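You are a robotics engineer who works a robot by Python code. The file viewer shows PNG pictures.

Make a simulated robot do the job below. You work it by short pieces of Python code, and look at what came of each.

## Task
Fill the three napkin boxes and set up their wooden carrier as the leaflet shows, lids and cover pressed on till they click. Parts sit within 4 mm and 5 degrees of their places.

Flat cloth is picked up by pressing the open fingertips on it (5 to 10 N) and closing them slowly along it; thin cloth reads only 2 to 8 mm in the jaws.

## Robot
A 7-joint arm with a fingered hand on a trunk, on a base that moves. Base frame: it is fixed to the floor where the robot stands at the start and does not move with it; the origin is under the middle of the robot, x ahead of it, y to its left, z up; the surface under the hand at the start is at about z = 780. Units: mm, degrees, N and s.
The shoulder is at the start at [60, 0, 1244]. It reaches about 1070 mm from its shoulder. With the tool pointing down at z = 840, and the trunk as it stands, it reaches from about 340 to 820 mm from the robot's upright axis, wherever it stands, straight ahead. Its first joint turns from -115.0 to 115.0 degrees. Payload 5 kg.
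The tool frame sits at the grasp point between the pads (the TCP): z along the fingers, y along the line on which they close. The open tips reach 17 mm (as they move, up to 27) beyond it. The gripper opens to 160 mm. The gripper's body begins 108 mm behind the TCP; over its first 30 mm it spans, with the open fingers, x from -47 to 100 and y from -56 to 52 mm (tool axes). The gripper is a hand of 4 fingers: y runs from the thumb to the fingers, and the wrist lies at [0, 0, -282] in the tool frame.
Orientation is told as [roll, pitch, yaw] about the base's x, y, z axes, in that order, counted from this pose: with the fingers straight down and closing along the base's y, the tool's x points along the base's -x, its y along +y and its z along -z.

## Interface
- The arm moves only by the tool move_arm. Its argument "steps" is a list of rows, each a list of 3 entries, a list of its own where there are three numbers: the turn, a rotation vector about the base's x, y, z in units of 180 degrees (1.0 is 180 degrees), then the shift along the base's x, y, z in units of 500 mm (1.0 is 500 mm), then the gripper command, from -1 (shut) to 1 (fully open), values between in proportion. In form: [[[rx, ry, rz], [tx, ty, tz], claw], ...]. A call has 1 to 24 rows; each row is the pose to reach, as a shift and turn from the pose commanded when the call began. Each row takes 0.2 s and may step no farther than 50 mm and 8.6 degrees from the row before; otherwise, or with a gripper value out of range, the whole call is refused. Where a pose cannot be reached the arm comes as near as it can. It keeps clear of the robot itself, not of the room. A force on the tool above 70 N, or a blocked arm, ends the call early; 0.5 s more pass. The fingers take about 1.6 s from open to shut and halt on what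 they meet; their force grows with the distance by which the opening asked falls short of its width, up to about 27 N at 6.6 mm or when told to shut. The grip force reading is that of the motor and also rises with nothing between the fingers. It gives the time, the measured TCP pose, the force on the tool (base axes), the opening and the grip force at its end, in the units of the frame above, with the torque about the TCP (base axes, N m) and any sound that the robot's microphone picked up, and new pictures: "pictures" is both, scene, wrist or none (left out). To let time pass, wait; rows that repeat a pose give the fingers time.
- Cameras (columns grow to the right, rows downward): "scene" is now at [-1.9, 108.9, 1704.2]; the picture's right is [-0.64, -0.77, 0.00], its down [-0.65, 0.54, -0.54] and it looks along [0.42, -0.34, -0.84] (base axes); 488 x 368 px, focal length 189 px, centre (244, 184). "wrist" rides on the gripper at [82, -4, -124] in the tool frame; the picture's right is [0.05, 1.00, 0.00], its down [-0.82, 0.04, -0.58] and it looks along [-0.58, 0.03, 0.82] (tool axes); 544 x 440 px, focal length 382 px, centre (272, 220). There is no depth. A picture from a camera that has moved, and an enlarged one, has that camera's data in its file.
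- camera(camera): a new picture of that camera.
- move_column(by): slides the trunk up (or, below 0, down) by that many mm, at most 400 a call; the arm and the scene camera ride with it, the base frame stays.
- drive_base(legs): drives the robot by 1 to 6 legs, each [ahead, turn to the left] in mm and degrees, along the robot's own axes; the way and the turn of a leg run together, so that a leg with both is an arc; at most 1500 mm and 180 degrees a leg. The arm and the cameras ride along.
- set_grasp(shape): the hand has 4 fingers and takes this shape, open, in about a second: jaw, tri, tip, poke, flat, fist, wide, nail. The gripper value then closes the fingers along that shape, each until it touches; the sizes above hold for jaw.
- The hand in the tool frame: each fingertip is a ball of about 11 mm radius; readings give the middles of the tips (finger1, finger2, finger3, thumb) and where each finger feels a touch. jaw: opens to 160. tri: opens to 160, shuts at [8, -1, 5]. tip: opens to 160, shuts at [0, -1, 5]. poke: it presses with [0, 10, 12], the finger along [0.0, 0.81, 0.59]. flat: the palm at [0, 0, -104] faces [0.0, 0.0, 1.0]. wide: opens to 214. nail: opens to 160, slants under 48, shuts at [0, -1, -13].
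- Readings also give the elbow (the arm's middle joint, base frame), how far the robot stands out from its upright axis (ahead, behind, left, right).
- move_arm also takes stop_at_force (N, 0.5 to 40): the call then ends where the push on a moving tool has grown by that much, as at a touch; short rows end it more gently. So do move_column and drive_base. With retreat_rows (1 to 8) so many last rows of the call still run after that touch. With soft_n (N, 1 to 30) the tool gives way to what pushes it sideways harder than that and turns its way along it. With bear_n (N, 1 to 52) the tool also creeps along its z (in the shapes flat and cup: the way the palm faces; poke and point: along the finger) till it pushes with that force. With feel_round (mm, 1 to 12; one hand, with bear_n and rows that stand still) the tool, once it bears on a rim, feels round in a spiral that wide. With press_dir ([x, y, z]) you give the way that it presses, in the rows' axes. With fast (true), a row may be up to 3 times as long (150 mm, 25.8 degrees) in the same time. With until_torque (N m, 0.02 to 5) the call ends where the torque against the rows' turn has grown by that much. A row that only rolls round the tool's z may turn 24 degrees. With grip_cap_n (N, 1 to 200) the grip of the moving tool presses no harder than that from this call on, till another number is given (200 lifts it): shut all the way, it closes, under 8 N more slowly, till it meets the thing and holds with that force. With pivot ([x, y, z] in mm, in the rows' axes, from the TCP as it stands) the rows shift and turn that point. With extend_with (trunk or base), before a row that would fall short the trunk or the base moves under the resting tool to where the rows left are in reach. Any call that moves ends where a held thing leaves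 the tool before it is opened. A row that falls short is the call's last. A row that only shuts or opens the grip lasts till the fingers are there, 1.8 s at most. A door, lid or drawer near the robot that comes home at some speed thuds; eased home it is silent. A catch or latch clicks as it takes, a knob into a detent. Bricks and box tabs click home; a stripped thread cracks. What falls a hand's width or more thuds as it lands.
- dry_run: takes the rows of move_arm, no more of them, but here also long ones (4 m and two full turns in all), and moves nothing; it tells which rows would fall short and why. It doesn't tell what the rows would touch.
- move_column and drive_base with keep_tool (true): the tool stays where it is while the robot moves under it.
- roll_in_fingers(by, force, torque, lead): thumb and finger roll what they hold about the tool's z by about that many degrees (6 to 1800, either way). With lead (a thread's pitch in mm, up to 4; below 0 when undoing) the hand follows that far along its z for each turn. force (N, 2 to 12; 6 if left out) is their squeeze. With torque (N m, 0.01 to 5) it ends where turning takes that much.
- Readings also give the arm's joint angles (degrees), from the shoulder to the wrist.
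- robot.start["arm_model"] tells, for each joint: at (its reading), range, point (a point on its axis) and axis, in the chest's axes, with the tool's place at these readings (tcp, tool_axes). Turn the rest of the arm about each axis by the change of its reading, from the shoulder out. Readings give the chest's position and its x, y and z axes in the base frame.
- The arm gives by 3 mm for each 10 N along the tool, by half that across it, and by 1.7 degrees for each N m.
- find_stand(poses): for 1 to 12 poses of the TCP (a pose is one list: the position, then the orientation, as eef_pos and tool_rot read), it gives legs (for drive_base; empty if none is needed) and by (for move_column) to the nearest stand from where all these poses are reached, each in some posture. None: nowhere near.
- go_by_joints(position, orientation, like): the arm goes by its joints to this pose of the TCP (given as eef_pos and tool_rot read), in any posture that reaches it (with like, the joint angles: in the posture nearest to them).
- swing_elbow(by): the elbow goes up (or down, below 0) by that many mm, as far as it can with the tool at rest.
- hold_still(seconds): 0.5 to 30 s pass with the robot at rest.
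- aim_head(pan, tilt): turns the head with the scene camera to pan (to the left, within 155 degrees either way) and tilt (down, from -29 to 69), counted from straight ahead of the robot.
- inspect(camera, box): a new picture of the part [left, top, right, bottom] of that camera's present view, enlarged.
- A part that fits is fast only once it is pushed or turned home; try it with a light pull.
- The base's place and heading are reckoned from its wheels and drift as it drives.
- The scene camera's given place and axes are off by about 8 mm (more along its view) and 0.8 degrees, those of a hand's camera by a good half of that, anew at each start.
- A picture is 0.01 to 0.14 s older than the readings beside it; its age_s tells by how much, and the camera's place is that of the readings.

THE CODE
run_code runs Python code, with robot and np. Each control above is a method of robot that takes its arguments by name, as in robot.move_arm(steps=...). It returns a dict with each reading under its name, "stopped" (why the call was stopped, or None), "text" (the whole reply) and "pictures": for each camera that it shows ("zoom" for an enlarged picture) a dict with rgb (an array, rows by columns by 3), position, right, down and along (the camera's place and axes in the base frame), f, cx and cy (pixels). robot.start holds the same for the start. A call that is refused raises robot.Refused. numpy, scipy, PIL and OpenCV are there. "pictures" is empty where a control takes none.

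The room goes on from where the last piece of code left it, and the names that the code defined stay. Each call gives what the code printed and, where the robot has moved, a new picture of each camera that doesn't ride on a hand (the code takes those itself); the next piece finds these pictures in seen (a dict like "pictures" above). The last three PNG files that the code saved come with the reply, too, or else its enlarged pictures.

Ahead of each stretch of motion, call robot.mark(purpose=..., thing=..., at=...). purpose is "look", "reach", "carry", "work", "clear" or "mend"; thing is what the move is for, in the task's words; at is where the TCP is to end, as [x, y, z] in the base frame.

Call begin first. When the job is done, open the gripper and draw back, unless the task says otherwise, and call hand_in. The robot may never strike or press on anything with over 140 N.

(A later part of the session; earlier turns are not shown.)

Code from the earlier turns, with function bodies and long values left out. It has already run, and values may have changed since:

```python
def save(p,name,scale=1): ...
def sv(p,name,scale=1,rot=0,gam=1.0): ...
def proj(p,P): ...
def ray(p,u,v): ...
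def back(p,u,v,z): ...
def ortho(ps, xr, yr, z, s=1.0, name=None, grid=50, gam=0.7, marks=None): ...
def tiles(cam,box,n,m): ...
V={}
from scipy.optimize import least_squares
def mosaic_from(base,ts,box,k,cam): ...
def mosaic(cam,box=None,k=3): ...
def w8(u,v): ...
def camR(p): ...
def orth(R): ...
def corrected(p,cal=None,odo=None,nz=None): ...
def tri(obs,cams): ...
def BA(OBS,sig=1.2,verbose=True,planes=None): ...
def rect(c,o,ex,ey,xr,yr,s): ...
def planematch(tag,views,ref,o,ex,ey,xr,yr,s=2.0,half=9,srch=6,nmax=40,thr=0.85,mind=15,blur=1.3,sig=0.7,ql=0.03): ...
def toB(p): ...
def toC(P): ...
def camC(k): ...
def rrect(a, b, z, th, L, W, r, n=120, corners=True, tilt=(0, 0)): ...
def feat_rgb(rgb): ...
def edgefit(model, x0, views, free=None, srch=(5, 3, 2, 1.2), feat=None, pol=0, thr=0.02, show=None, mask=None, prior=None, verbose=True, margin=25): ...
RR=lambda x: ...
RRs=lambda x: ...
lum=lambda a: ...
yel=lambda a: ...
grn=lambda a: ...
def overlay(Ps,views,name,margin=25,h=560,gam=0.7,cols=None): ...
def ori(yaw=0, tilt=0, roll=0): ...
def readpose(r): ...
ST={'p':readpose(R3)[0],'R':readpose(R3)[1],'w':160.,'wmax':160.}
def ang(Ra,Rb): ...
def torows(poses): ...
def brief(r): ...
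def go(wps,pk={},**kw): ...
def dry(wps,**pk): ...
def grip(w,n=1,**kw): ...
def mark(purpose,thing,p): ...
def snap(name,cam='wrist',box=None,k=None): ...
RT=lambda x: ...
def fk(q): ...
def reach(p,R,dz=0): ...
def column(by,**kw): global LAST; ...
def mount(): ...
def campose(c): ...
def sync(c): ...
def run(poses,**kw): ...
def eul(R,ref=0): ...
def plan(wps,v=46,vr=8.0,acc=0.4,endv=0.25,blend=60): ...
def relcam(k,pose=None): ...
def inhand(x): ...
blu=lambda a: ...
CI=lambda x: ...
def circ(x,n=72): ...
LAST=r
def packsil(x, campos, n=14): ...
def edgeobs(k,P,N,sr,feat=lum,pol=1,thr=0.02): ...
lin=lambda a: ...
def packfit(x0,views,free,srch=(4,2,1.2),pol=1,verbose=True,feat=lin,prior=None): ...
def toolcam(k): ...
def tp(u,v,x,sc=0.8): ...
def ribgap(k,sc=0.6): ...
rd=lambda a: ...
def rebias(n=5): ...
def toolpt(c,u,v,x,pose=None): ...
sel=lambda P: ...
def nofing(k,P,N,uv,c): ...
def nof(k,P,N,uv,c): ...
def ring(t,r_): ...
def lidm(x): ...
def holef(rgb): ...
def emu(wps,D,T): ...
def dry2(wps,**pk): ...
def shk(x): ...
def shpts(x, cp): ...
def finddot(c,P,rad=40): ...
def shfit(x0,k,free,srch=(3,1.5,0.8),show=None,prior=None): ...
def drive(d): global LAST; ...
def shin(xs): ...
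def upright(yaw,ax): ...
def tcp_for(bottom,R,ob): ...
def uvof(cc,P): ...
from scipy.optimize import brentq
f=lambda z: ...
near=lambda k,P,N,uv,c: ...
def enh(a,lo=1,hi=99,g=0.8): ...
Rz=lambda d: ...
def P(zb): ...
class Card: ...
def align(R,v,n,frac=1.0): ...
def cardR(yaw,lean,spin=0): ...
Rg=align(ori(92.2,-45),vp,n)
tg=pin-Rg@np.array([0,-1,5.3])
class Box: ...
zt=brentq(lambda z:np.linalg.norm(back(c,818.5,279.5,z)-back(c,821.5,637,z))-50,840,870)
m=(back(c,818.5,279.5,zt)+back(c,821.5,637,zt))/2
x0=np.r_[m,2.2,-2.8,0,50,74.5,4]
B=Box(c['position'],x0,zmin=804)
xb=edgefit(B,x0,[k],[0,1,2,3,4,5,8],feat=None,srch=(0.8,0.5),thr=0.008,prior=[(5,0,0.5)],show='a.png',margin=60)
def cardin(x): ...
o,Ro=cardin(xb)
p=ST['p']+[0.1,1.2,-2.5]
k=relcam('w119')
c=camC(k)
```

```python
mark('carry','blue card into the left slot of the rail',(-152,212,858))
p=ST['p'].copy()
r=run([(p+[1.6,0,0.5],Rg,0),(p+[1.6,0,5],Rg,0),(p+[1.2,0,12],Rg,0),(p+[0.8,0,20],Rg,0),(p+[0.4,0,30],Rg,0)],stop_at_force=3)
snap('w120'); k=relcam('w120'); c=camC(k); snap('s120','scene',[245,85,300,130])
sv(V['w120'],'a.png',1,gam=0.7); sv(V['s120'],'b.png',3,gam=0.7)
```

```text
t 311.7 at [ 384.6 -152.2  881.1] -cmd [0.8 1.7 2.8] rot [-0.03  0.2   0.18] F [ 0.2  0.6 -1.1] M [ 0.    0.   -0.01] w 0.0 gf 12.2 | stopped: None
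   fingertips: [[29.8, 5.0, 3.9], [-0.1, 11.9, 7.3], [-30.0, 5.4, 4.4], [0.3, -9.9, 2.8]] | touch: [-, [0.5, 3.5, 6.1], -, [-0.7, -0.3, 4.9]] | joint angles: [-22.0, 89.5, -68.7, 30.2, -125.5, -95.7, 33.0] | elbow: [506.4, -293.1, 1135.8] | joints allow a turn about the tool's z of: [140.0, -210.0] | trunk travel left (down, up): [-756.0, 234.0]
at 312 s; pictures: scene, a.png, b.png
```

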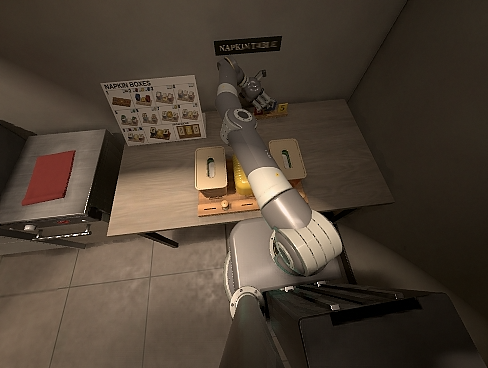

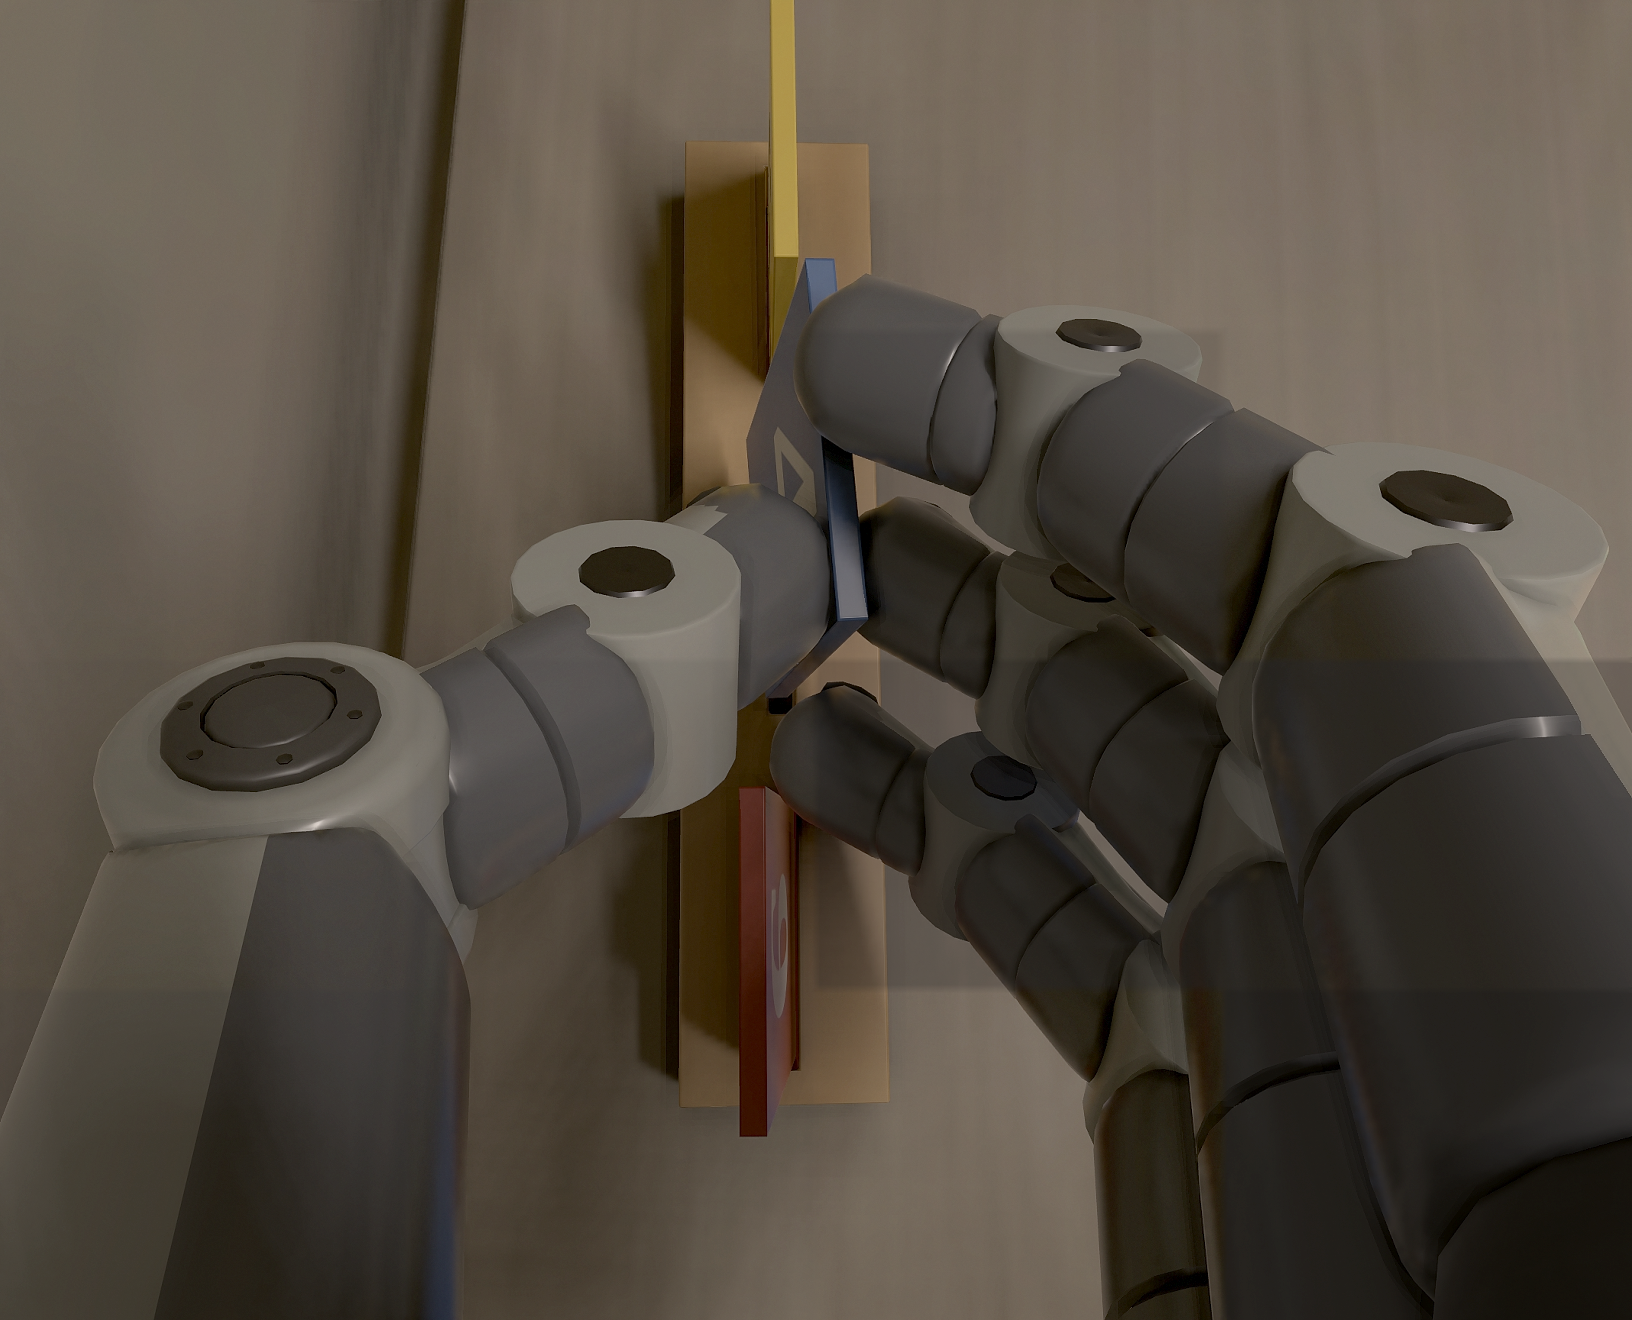

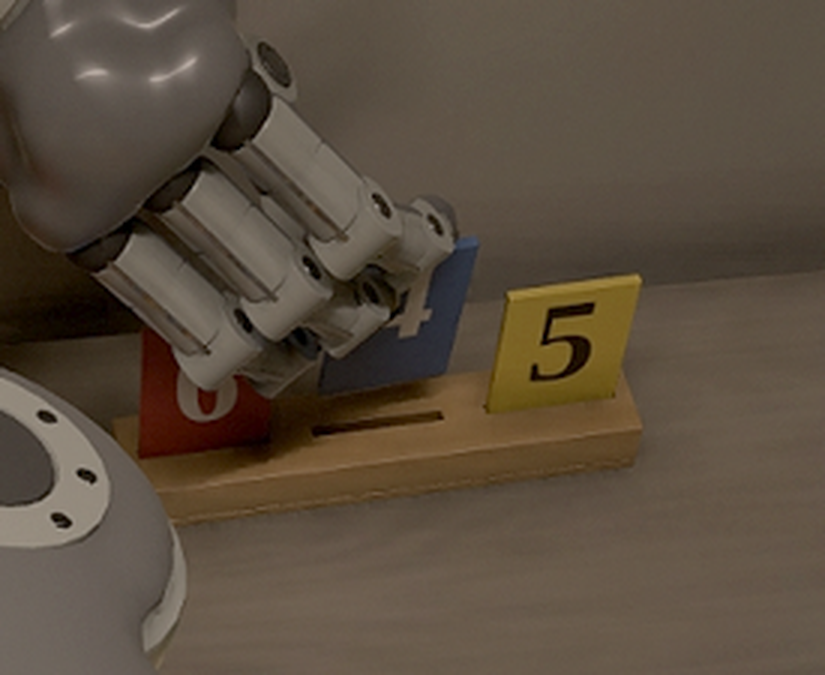

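```python
def cornerfit(x0,c,obs,free,prior=None):
    # obs: {(sx,sy,sz):(u,v)} sx=+1 back, sy=+1 left, sz=+1 top
    x=np.array(x0,float)
    def pts(xx): return np.array([np.array(s)*np.array([xx[8],xx[6],xx[7]])/2+[0,0,-xx[7]/2] for s in obs])@cardR(*xx[3:6]).T+xx[:3]
    def res_(y):
        xx=x.copy(); xx[free]=y; return np.r_[(proj(c,pts(xx))-np.array(list(obs.values()))).ravel(),[(xx[i]-m)/s_ for i,m,s_ in (prior or [])]]
    rr=least_squares(res_,x[free]); x[free]=rr.x; print('corners',x.round(2),np.abs(rr.fun).max().round(2)); return x
x0=cornerfit([384,-173,885,-3,-7,0,50,74.5,3.8],c,{(1,-1,1):(806.5,259),(-1,-1,1):(834,259),(1,1,1):(840,618.5),(-1,1,1):(867,618.5),(1,-1,-1):(747,441),(-1,1,-1):(791,697)},[0,1,2,3,4,5,7],prior=[(7,74,2)])
def nofc(k,P,N,uv,c):
    m=~((np.hypot(uv[:,0]-872,uv[:,1]-362)<86)&(uv[:,0]>790))
    m&=~((np.hypot(uv[:,0]-745,uv[:,1]-580)<104)&(P[:,2]<P[:,2].max()-3))
    return m
B=Box(c['position'],x0)
xb=edgefit(B,x0,[k],[0,1,2,3,4,5],feat=None,srch=(0.6,0.4),thr=0.008,mask=nofc,show='a.png',margin=60)
oc,Rcin=cardin(xb); print(oc,Rcin.round(3))
Rp=cardR(0,0)@Rcin.T; print('hand for upright card',eul(Rp).round(1))
```

```text
corners [ 382.66 -174.17  883.28    6.67   -7.47    0.16   50.     68.64    3.8 ] 2.68
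[ 382.78 -174.03  883.79    6.8    -7.83    0.28   50.     68.64    3.8 ] {'w120c': (86, 0.33)}
[18.21  0.75 10.33] [[ 0.01 -0.7   0.71]
 [-0.98  0.13  0.13]
 [-0.18 -0.7  -0.69]]
hand for upright card [ 90.5 -45.6  11. ]
at 312 s; pictures: a.png
```

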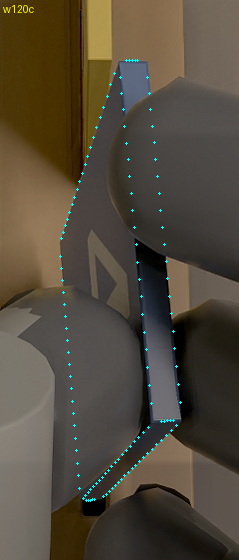

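```python
import inspect as _i
print(ST)
print(xb,oc,Rcin)
print(eul(Rp))
snap('w121'); snap('s121','scene')
```

```text
{'p': array([ 383.72, -153.84,  878.27]), 'R': array([[-0.01, -1.  , -0.01],
       [-0.71,  0.01, -0.71],
       [ 0.71, -0.  , -0.71]]), 'w': 0, 'wmax': 160.0}
[ 382.78 -174.03  883.79    6.8    -7.83    0.28   50.     68.64    3.8 ] [18.21  0.75 10.33] [[ 0.01 -0.7   0.71]
 [-0.98  0.13  0.13]
 [-0.19 -0.7  -0.69]]
[ 90.47 -45.62  11.  ]
at 312 s; pictures: 2755_zoom.png, 2756_zoom.png, 2757_zoom.png
```

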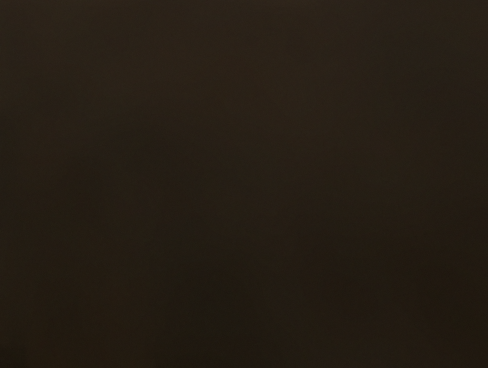

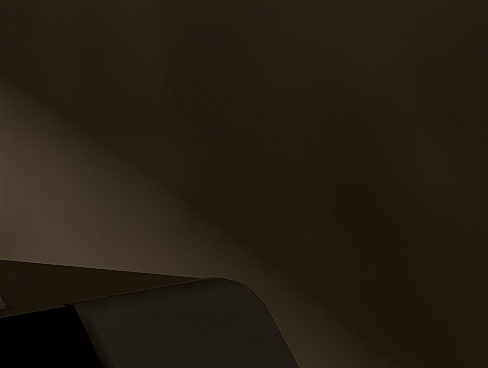

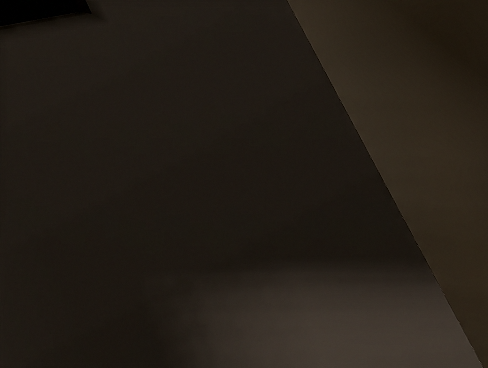

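```python
import dis
print(V['w121']['rgb'].shape, V['s121']['rgb'].shape)
sv(V['w121'],'w.png',0.8,0,0.7); sv(V['s121'],'s.png',0.7,0,0.7)
print(LAST['text'] if isinstance(LAST,dict) and 'text' in LAST else LAST)
```

```text
(1320, 1632, 3) (1840, 2440, 3)
t: 311.7
eef_pos: [847.2, -563.3, 881.1]
tool_rot: [0.2, 44.9, 77.5]
ft_force: [0.3, 0.5, -1.1]
moment: [0.0, 0.0, -0.01]
grip_width: 0.0
gripper_force: 12.2
shape: jaw
fingertips: [[29.8, 5.0, 3.9], [-0.1, 11.9, 7.3], [-30.0, 5.4, 4.4], [0.3, -9.9, 2.8]]
touch: [-, [0.5, 3.5, 6.1], -, [-0.7, -0.3, 4.9]]
joint angles: [-22.0, 89.5, -68.7, 30.2, -125.5, -95.7, 33.0]
elbow: [506.4, -293.1, 1135.8]
joints allow a turn about the tool's z of: [140.0, -210.0]
trunk travel left (down, up): [-756.0, 234.0]
robot x, y, heading: [58.6, -326.9, -10.4]
stands out: [888.0, 302.0, 345.0, 345.0]
chest position: [62.3, -323.5, 1148.3]
chest axes: [[0.9833, -0.1819, -0.0001], [0.1819, 0.9833, -0.0002], [0.0001, 0.0002, 1.0]]
head pan, tilt: [-8.0, 63.9]
at 312 s; pictures: w.png, s.png
```

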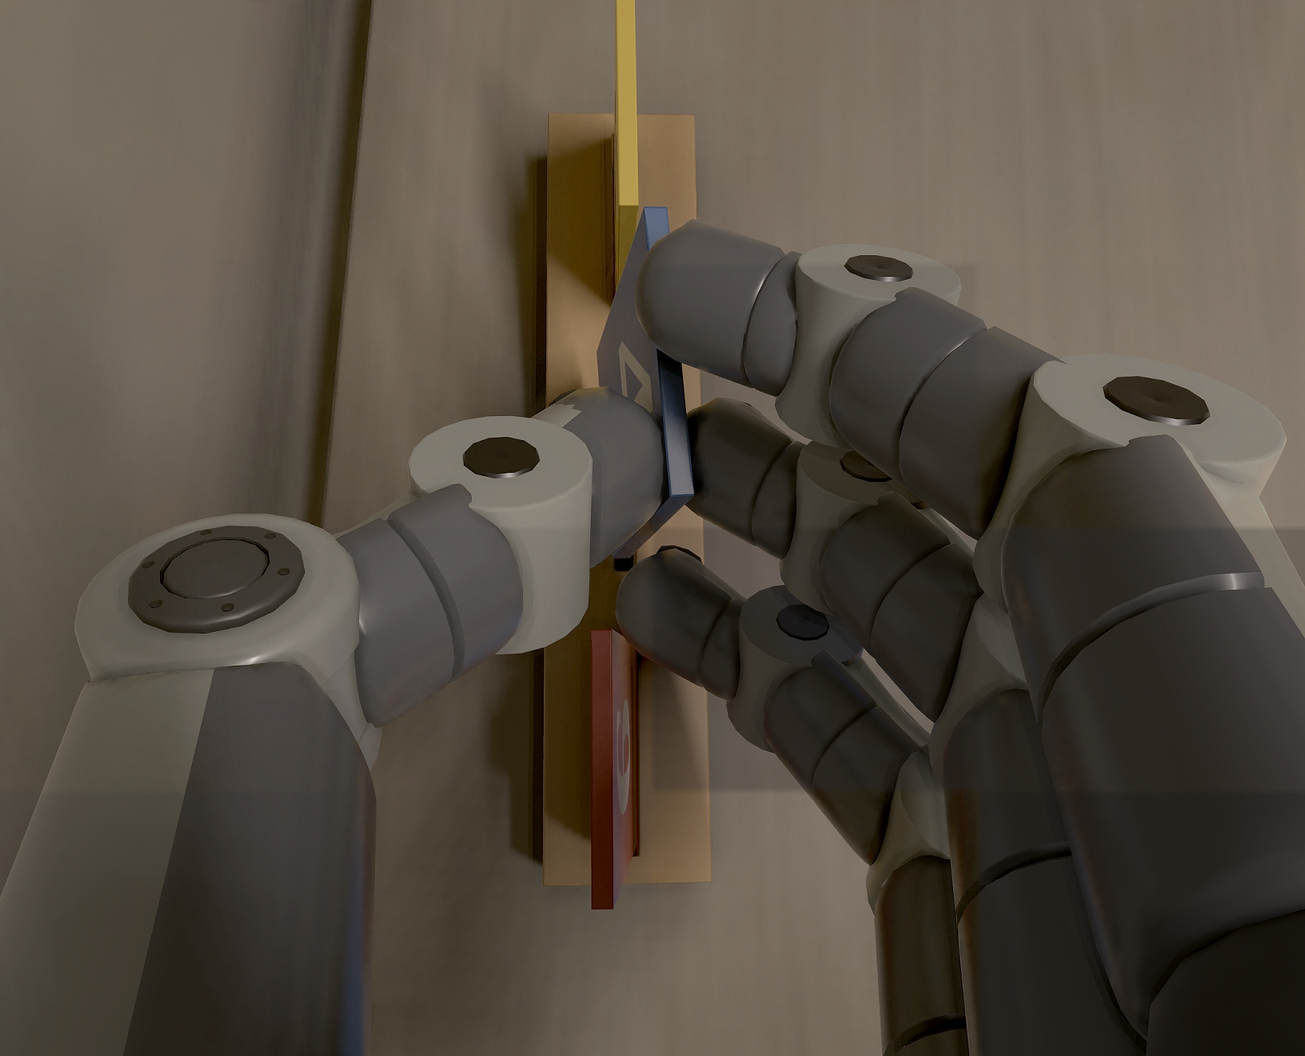

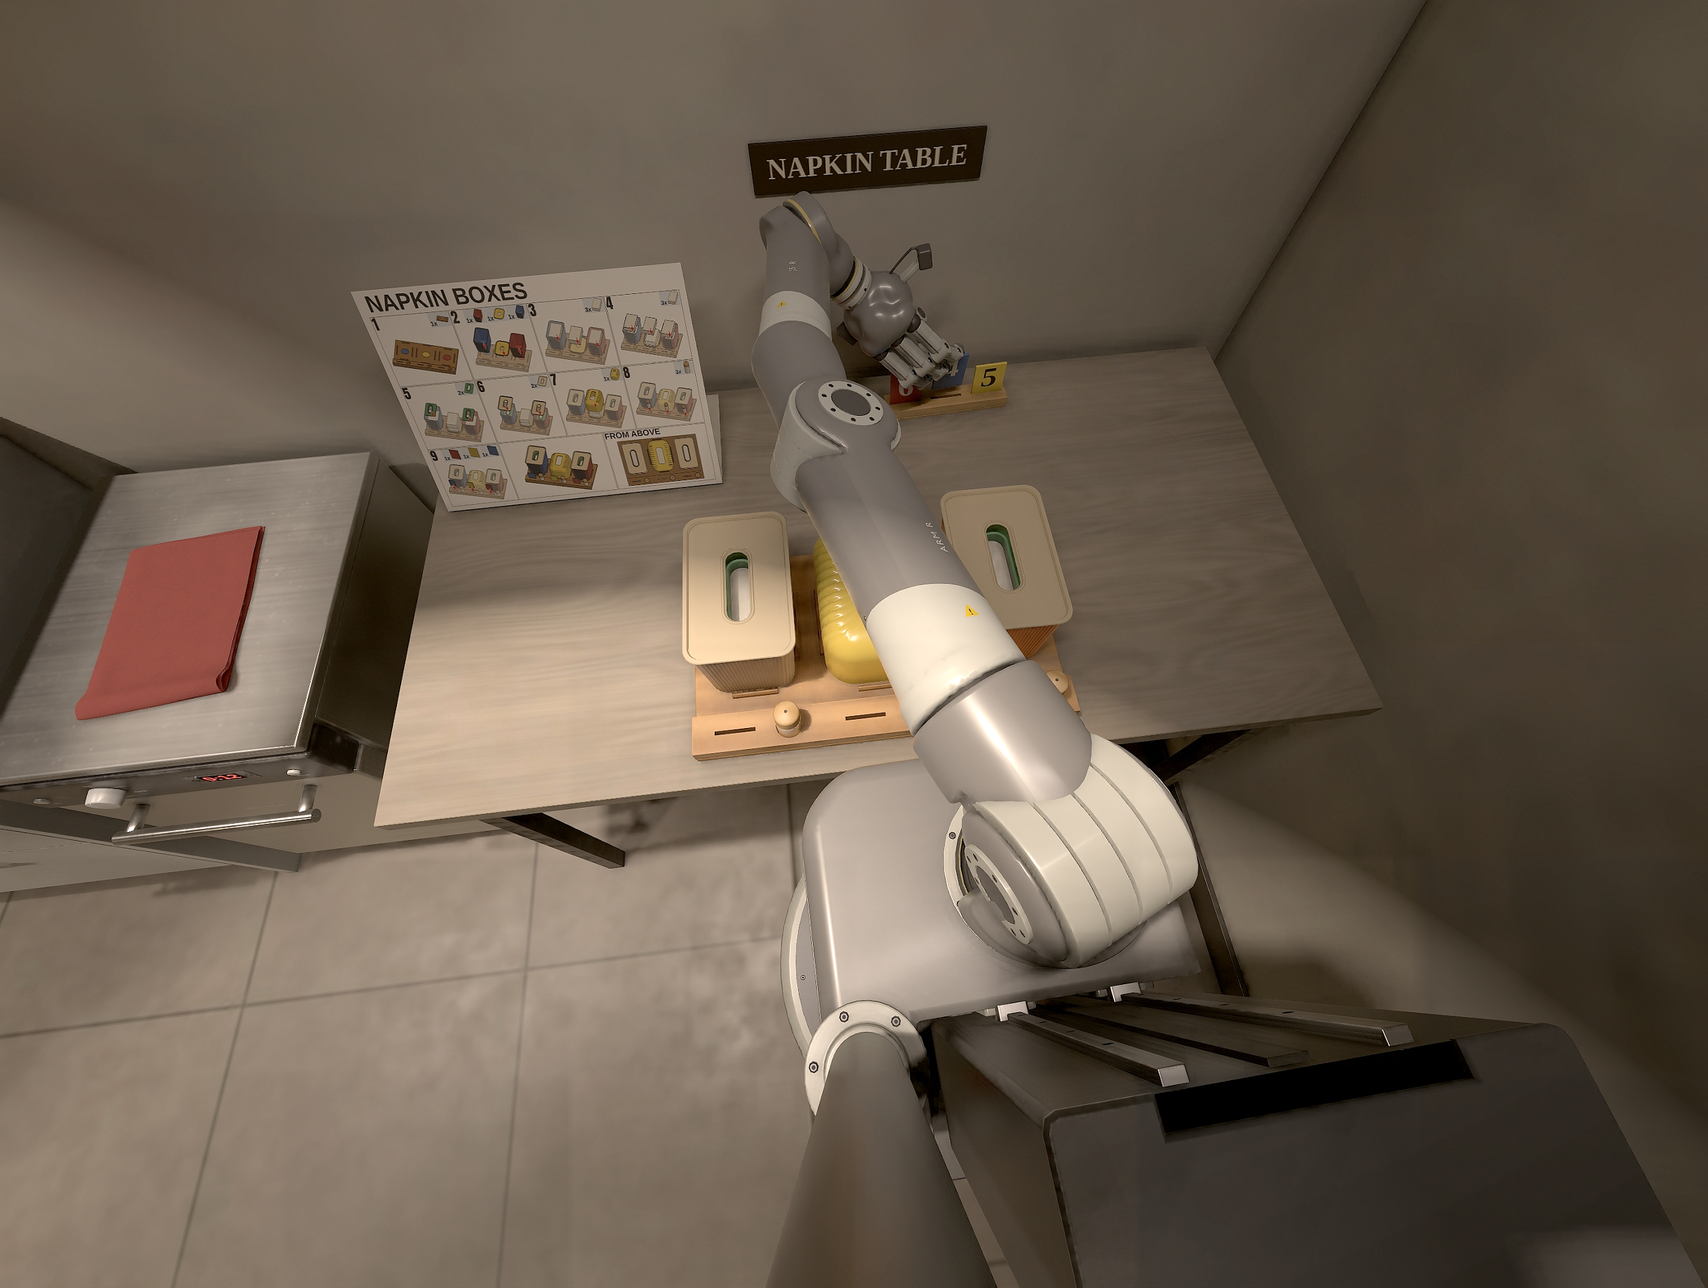

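```python
def sd_rr(p,c,hx,hy,r):
    q=np.abs(np.array(p[:2])-c)-np.array([hx-r,hy-r])
    return np.linalg.norm(np.maximum(q,0))+min(max(q),0)-r
def sd_box(p,c):
    # body
    d=sd_rr(p,c,99.8,62.9,20.6); dz=p[2]-921
    b=np.hypot(max(d,0),max(dz,0))+min(max(d,dz),0)
    d=sd_rr(p,c,102.5,65.5,23.2); dz=abs(p[2]-919)-3.5
    l=np.hypot(max(d,0),max(dz,0))+min(max(d,dz),0)
    return min(b,l)
cB=np.array([-1.9,165.4]); cRd=np.array([-0.6,-164.3])
# thumb joint caps, triangulated by size from the picture
c=camC(V['w121'])
def toolray(u,v):
    o,d=ray(c,u,v) if True else None
    return o,d
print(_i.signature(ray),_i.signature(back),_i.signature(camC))
for lean in (0,2,-2,3,-3):
    Rr=cardR(0,lean)@Rcin.T
    botc=np.array([-151.5,191.5,792.0]); top_=botc+cardR(0,lean)@np.array([0,0,70.0])
    t=top_-Rr@oc
    out=[]
    for nm,q,r in [('tip',(0.3,-9.9,2.8),11),('dist',(0,-26,-22),14),('mid',(0,-49,-55),16),('prox',(0,-50,-85),16),('base',(0,-40,-115),18)]:
        P=t+Rr@np.array(q); out.append((nm,P.round(0),round(sd_box(P,cB)-r,1)))
    print(lean,eul(Rr).round(1),t.round(1),top_.round(1)); print('   ',out)
```

```text
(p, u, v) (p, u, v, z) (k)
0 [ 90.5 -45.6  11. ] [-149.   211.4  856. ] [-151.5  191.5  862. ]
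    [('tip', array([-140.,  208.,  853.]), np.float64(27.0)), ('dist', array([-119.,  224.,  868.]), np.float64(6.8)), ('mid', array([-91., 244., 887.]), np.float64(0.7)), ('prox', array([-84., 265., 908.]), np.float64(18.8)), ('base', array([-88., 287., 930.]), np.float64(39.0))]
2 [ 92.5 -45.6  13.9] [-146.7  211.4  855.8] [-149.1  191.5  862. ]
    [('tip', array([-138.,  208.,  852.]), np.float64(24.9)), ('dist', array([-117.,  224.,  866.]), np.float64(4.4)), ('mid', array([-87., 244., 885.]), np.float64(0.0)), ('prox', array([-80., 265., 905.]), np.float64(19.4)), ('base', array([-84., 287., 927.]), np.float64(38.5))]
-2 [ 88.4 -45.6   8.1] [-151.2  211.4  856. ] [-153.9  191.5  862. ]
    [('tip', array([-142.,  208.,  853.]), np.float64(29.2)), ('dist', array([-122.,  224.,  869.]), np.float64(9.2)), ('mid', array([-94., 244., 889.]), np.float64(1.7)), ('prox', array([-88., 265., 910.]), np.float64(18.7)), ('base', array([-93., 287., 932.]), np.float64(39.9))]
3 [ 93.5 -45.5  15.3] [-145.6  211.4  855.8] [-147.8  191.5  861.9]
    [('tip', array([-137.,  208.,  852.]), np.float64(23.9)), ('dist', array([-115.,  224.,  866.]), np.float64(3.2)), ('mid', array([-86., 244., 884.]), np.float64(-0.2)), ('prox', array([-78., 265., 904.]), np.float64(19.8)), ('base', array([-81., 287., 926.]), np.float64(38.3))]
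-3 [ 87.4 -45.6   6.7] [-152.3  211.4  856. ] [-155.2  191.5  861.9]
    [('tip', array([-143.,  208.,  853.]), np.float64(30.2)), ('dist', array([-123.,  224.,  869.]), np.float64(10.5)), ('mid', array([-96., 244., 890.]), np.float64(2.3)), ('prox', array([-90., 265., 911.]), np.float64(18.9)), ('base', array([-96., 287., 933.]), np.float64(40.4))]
at 312 s; pictures: none, as the robot has not moved
```

```python
c=camC('w121')
p_act,R_act=readpose(LAST)
print(p_act,eul(R_act))
def T2C(q): return p_act+np.array(q)@R_act.T
def capat(u,v,h):
    o=np.array(c['position']); d=np.array(c['along'])+np.array(c['right'])*(u-c['cx'])/c['f']+np.array(c['down'])*(v-c['cy'])/c['f']
    ot=R_act.T@(o-p_act); dt=R_act.T@d
    s=(h-ot[0])/dt[0]; return ot+s*dt
def cyl(cn,r,h,n=60):
    t=np.linspace(0,2*np.pi,n,endpoint=False)
    return np.concatenate([np.stack([np.full(n,x_),cn[1]+r*np.cos(t),cn[2]+r*np.sin(t)],1) for x_ in (h,-h)])
for h in (10,11,12,13,14):
    print(h,capat(500/.8,460/.8,h).round(1),capat(215/.8,585/.8,h).round(1))
d1=capat(500/.8,460/.8,12); d2_=capat(215/.8,590/.8,13)
from PIL import Image,ImageDraw
im=Image.fromarray((255*(np.asarray(V['w121']['rgb'])/255.)**0.6).astype(np.uint8)); dr=ImageDraw.Draw(im)
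for cn,r,h,col in [(d1,12.0,12,(0,255,255)),(d2_,13.0,13,(255,0,255))]:
    uv=proj(c,T2C(cyl(cn,r,h)))
    for u,v in uv: dr.ellipse([u-2,v-2,u+2,v+2],fill=col)
im.crop((0,350,1000,1320)).save('t.png')
```

```text
[ 384.57 -152.16  881.1 ] [ 89.79 -44.9    0.2 ]
10 [ 10.  -22.2  -9.2] [ 10.  -51.8 -41. ]
11 [ 11.  -21.9 -10.9] [ 11.  -51.2 -42.2]
12 [ 12.  -21.6 -12.5] [ 12.  -50.5 -43.3]
13 [ 13.  -21.4 -14.1] [ 13.  -49.8 -44.5]
14 [ 14.  -21.1 -15.8] [ 14.  -49.1 -45.7]
at 312 s; pictures: t.png
```

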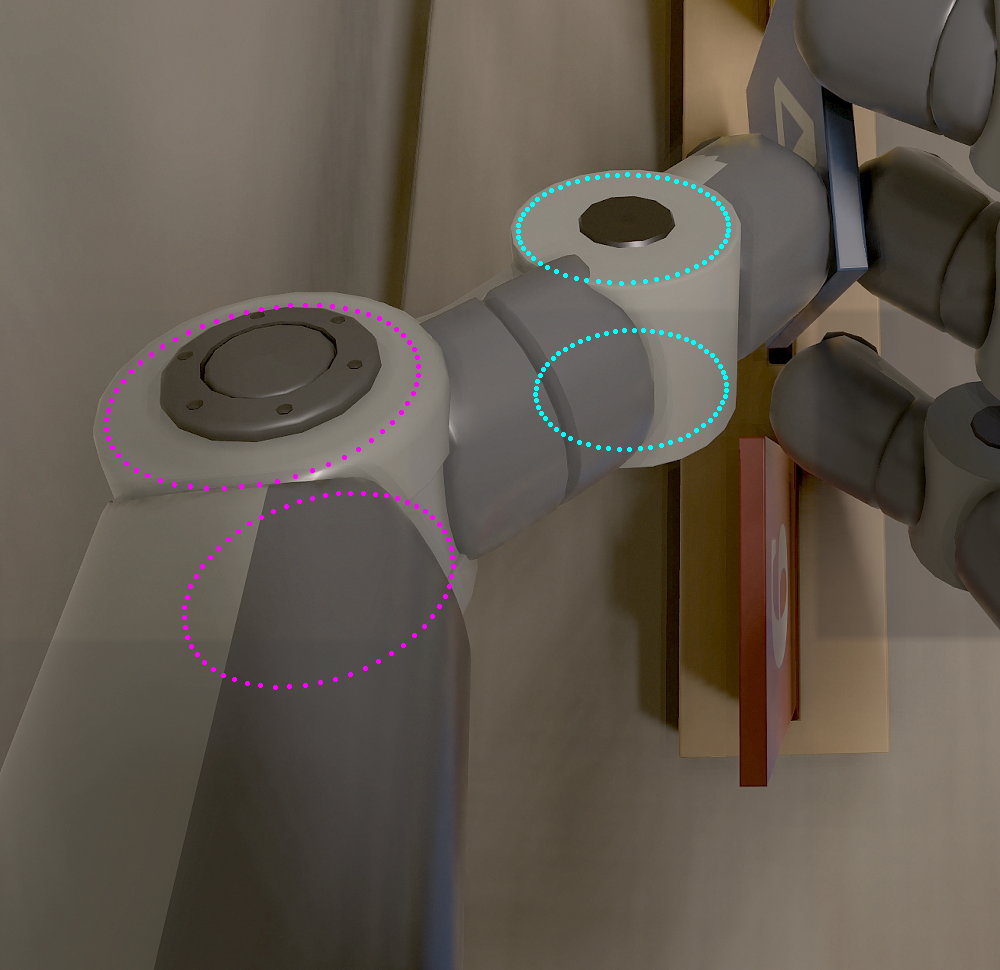

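```python
J1=np.array([0,-21.3,-15.0]); J2=np.array([0,-48.8,-46.0]); J3=np.array([0,-46,-90.0])
def thumbpts(dy=0):
    P=[cyl(J1+[0,dy,0],12.8,13.5),cyl(J2+[0,dy*0.7,0],14.8,14.5)]
    for s in np.linspace(0.2,0.8,4): P.append(cyl(J1*(1-s)+J2*s+[0,dy,0],11.5,10))
    for s in np.linspace(0.2,1,5): P.append(cyl(J2*(1-s)+J3*s+[0,dy*0.5,0],14,13))
    return P
def placepose(yaw,lean,spin,zb=792.0,H=70.0,ab=(-151.5,191.5)):
    Rc=cardR(yaw,lean,spin); Rr=Rc@Rcin.T
    top_=np.array([*ab,zb])+Rc@np.array([0,0,H]); return top_-Rr@oc,Rr
print(cardR(0,0,4)@[0,0,70], cardR(0,4,0)@[0,0,70])
for yaw,lean,spin in [(0,0,0),(0,-3,0),(0,0,3),(0,0,-3),(0,-2,-3),(0,-2,3),(0.5,-3,-4),(0.5,-3,4)]:
    s=''
    for zb in (792,802,812,822,835,850):
        t,Rr=placepose(yaw,lean,spin,zb)
        s+=' | %4.1f %4.1f'%tuple(min(min(sd_box(t+Rr@q,cB) for q in Q[::2]) for Q in thumbpts(dy)) for dy in (0,-4))
    print(yaw,lean,spin,eul(Rr).round(1),s)
```

```text
[ 0.   -4.88 69.83] [ 4.88  0.   69.83]
0 0 0 [ 90.5 -45.6  11. ]  | -9.4 -10.6 | -9.4 -10.6 | -9.4 -10.6 | -9.0 -9.8 | -3.0 -4.0 |  5.5  3.0
0 -3 0 [ 87.4 -45.6   6.7]  | -7.2 -8.9 | -7.2 -8.9 | -7.2 -8.9 | -5.8 -6.4 | -0.3 -2.8 |  7.6  5.0
0 0 3 [ 90.4 -42.6  11. ]  | -13.7 -15.0 | -13.7 -15.0 | -13.7 -15.0 | -8.7 -10.5 | -3.0 -3.6 |  2.4 -0.1
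0 0 -3 [ 90.5 -48.6  11. ]  | -4.9 -6.2 | -4.9 -6.2 | -4.9 -6.2 | -4.9 -6.2 | -2.8 -3.4 |  6.0  3.7
0 -2 -3 [ 88.2 -48.6   8. ]  | -3.8 -5.1 | -3.8 -5.1 | -3.8 -5.1 | -3.8 -5.1 | -1.0 -3.0 |  8.8  6.5
0 -2 3 [ 88.6 -42.6   8.2]  | -12.2 -13.7 | -12.2 -13.7 | -12.2 -13.7 | -6.6 -8.4 | -1.5 -3.4 |  4.3  1.4
0.5 -3 -4 [ 87.5 -49.6   6.4]  | -1.2 -2.6 | -1.2 -2.6 | -1.2 -2.6 | -1.3 -2.6 |  1.4 -1.2 | 10.3  7.7
0.5 -3 4 [ 88.3 -41.6   6.9]  | -11.8 -13.8 | -11.8 -13.8 | -11.8 -13.2 | -5.2 -7.5 | -0.0 -2.0 |  5.2  2.3
at 312 s; pictures: none, as the robot has not moved
```

```python
from scipy.spatial.transform import Rotation as Rot
pin_t=np.array([0.1,1.0,5.05]); pin_c=Rcin.T@(pin_t-oc); print('pinch in card',pin_c)
TP0=np.concatenate([Q[::2] for Q in thumbpts(0)]); TP4=np.concatenate([Q[::2] for Q in thumbpts(-4.5)])
def clr(t,Rr,TP=TP0): return min(sd_box(t+Rr@q,cB) for q in TP)
def Rzz(d): return Rot.from_euler('z',d,degrees=True).as_matrix()
def stage(cy,cl,cs,zb,Rh,H=70.0,ab=(-151.5,191.5)):
    Rc=cardR(cy,cl,cs); pinw=np.array([*ab,zb])+Rc@(np.array([0,0,H])+pin_c)
    return pinw-Rh@pin_t
for el,es in [(-7,-6),(-8,-4),(-10,-4),(-10,-6),(-12,-4),(-9,-5)]:
    Rh=cardR(0,el,es)@Rcin.T
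    s='entry %d %d %s: '%(el,es,eul(Rh).round(1))
    s+=' '.join('%4.1f'%clr(stage(0,el,es,zb,Rh),Rh) for zb in (825,815,807))
    for dy in (0,4,7,10):
        Rf_=Rzz(dy)@Rh; t=stage(0,-2.5,-2,793,Rf_)
        s+='  | yaw+%d %4.1f %4.1f'%(dy,clr(t,Rf_),clr(t,Rf_,TP4))
    print(s)
# lowest point of finger 3
Rh=Rzz(7)@cardR(0,-9,-5)@Rcin.T; t=stage(0,-2.5,-2,793,Rh); print(t,eul(Rh),t+Rh@[-30,5.4,4.4],t+Rh@[30,5,3.9],t+Rh@[-30,50,-45],t+Rh@[82,-4,-124])
```

```text
pinch in card [ 0.63 16.41 -9.29]
entry -7 -6 [ 81.8 -51.1  -0.1]:  1.5  3.5  4.2  | yaw+0 -1.8 -3.7  | yaw+4  2.5  0.9  | yaw+7  5.7  4.2  | yaw+10  9.0  7.5
entry -8 -4 [ 81.2 -49.   -1.2]:  0.4  0.5  2.6  | yaw+0 -2.2 -4.3  | yaw+4  1.9  0.2  | yaw+7  5.1  3.6  | yaw+10  8.3  6.8
entry -10 -4 [ 78.9 -48.7  -4.2]:  3.1  2.3  4.9  | yaw+0 -1.5 -3.6  | yaw+4  2.6  0.7  | yaw+7  5.6  4.0  | yaw+10  8.8  7.2
entry -10 -6 [ 78.1 -50.6  -4.8]:  4.7  4.7  7.1  | yaw+0 -0.6 -2.8  | yaw+4  3.4  1.6  | yaw+7  6.5  4.9  | yaw+10  9.7  8.1
entry -12 -4 [ 76.7 -48.3  -7.2]:  6.3  4.8  6.2  | yaw+0 -0.7 -2.7  | yaw+4  3.3  1.4  | yaw+7  6.3  4.6  | yaw+10  9.3  7.8
entry -9 -5 [ 79.7 -49.9  -3. ]:  2.6  2.7  4.9  | yaw+0 -1.4 -3.5  | yaw+4  2.6  0.9  | yaw+7  5.8  4.3  | yaw+10  9.0  7.5
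[-152.53  213.93  856.28] [ 86.7  -49.85  -2.98] [-156.78  229.97  830.33] [-158.61  191.73  876.53] [-201.74  268.56  860.65] [-152.56  255.94  998.94]
at 312 s; pictures: none, as the robot has not moved
```

```python
Re=cardR(0,-10,-6)@Rcin.T; te=stage(0,-10,-6,819,Re); print(te,eul(Re))
def simproj(P,t,Rr):
    q=(np.array(P)-t)@Rr   # tool coords
    return proj(c,T2C(q))
def slotpts(b0,a0=-151.5):
    return np.array([[a0+da,b0+db,812.4] for da in (-2.6,2.6) for db in np.linspace(-25.6,25.6,12)])
im=Image.fromarray((255*(np.asarray(V['w121']['rgb'])/255.)**0.6).astype(np.uint8)); dr=ImageDraw.Draw(im)
for off,col in [((0,0,0),(255,0,0)),((-25,35,40),(0,255,255)),((-20,60,40),(255,0,255)),((-30,20,80),(255,255,0)),((-15,50,15),(0,255,0))]:
    for u,v in simproj(slotpts(191.5),te+off,Re): dr.ellipse([u-3,v-3,u+3,v+3],fill=col)
for da in (-177,-127):
    for u,v in simproj(np.array([[da,b_,812.4] for b_ in np.linspace(100,245,40)]),te,Re): dr.ellipse([u-2,v-2,u+2,v+2],fill=(255,128,0))
im.resize((1142,924)).save('t.png')
```

```text
[-159.68  217.98  880.05] [ 78.13 -50.63  -4.81]
at 312 s; pictures: t.png
```

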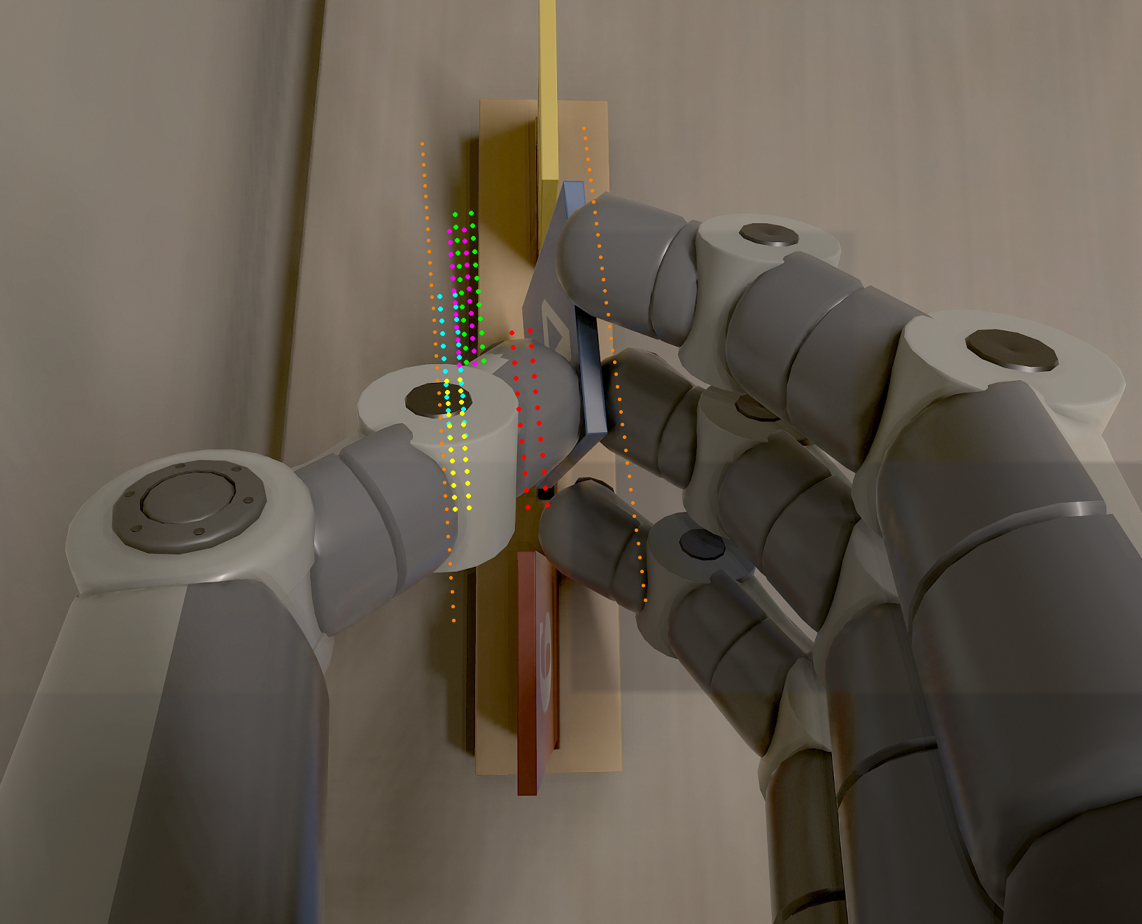

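```python
p1_=te+np.array([-10,50,18])
mark('carry','blue card',p1_)
r=column(130)
print(ST['p'])
wps=[((-115,295,1020),Re,None,90),(p1_,Re,None)]
print(dry(wps))
```

```text
t 314.5 at [ 383.5 -154.2 1008.2] -cmd [-0.2 -0.4 -0.1] rot [0.07 0.06 0.32] F [-1.  -0.1  0.1] M [-0.02  0.03  0.01] w 0.0 gf 12.1 | stopped: None
   fingertips: [[29.8, 5.0, 3.9], [-0.1, 11.9, 7.3], [-30.0, 5.4, 4.4], [-0.6, -9.8, 4.2]] | touch: [-, [-0.9, 3.9, 6.3], -, [0.3, 0.4, 5.5]] | joint angles: [-22.3, 87.6, -64.7, 31.8, -130.3, -94.4, 32.8] | elbow: [505.6, -290.5, 1267.7] | trunk travel left (down, up): [-886.0, 104.0]
[ 383.72 -153.84 1008.27]
19 rows: every row is in reach
fingertips at the last pose, as now bent (base frame): [[382.0, -54.0, 920.0], [382.0, -36.0, 894.0], [397.0, -19.0, 873.0], [403.0, -41.0, 897.0]]
None
at 314 s; pictures: scene
```

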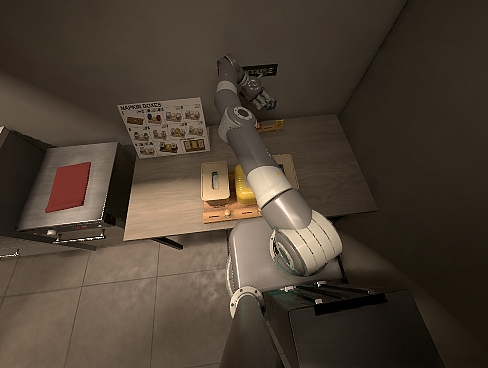

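```python
snap('w122'); relcam('w122'); relcam('w121') if 'w121c' not in V else None
a=enh(np.asarray(V['w121']['rgb'])[200:800,650:1000]); b=enh(np.asarray(V['w122']['rgb'])[200:800,650:1000])
Image.fromarray(np.concatenate([a,b],1)).resize((1400,1200),Image.BICUBIC).save('t.png')
```

```text
at 314 s; pictures: t.png
```

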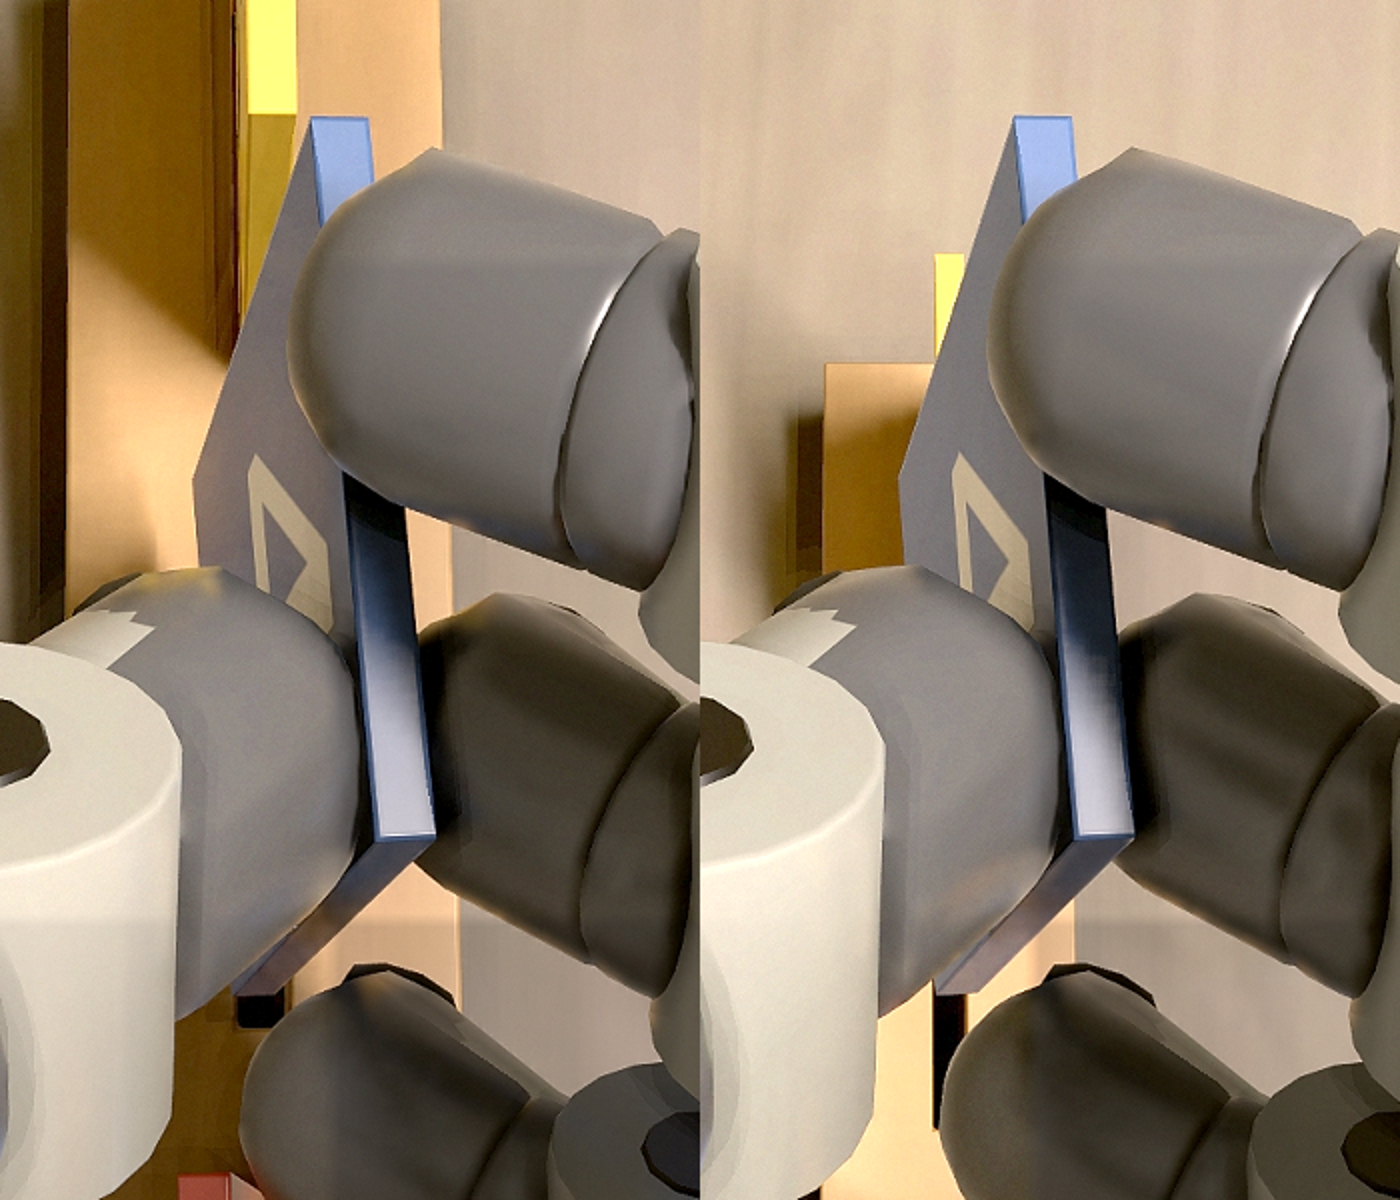

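```python
r=go(wps)
snap('w123'); relcam('w123'); sv(V['w123'],'w.png',0.9,0,0.75)
```

```text
rows 19
t 318.8 at [-170.   268.3  899.7] -cmd [-0.3  0.4  1.7] rot [0.16 0.17 0.32] F [0.3 0.3 0.4] M [ 0.03  0.05 -0.02] w 0.0 gf 12.1 | stopped: None
   fingertips: [[29.8, 5.0, 3.9], [-0.1, 11.9, 7.3], [-30.0, 5.4, 4.4], [-0.6, -9.8, 4.2]] | touch: [-, [0.5, 3.8, 6.1], -, [0.3, 0.3, 5.0]] | joint angles: [-98.8, 80.7, -50.2, 82.3, -114.8, -105.9, 85.3] | elbow: [162.4, 52.3, 1307.7] | joints allow a turn about the tool's z of: [90.0, -280.0] | trunk travel left (down, up): [-878.0, 112.0]
at 319 s; pictures: scene, w.png
```

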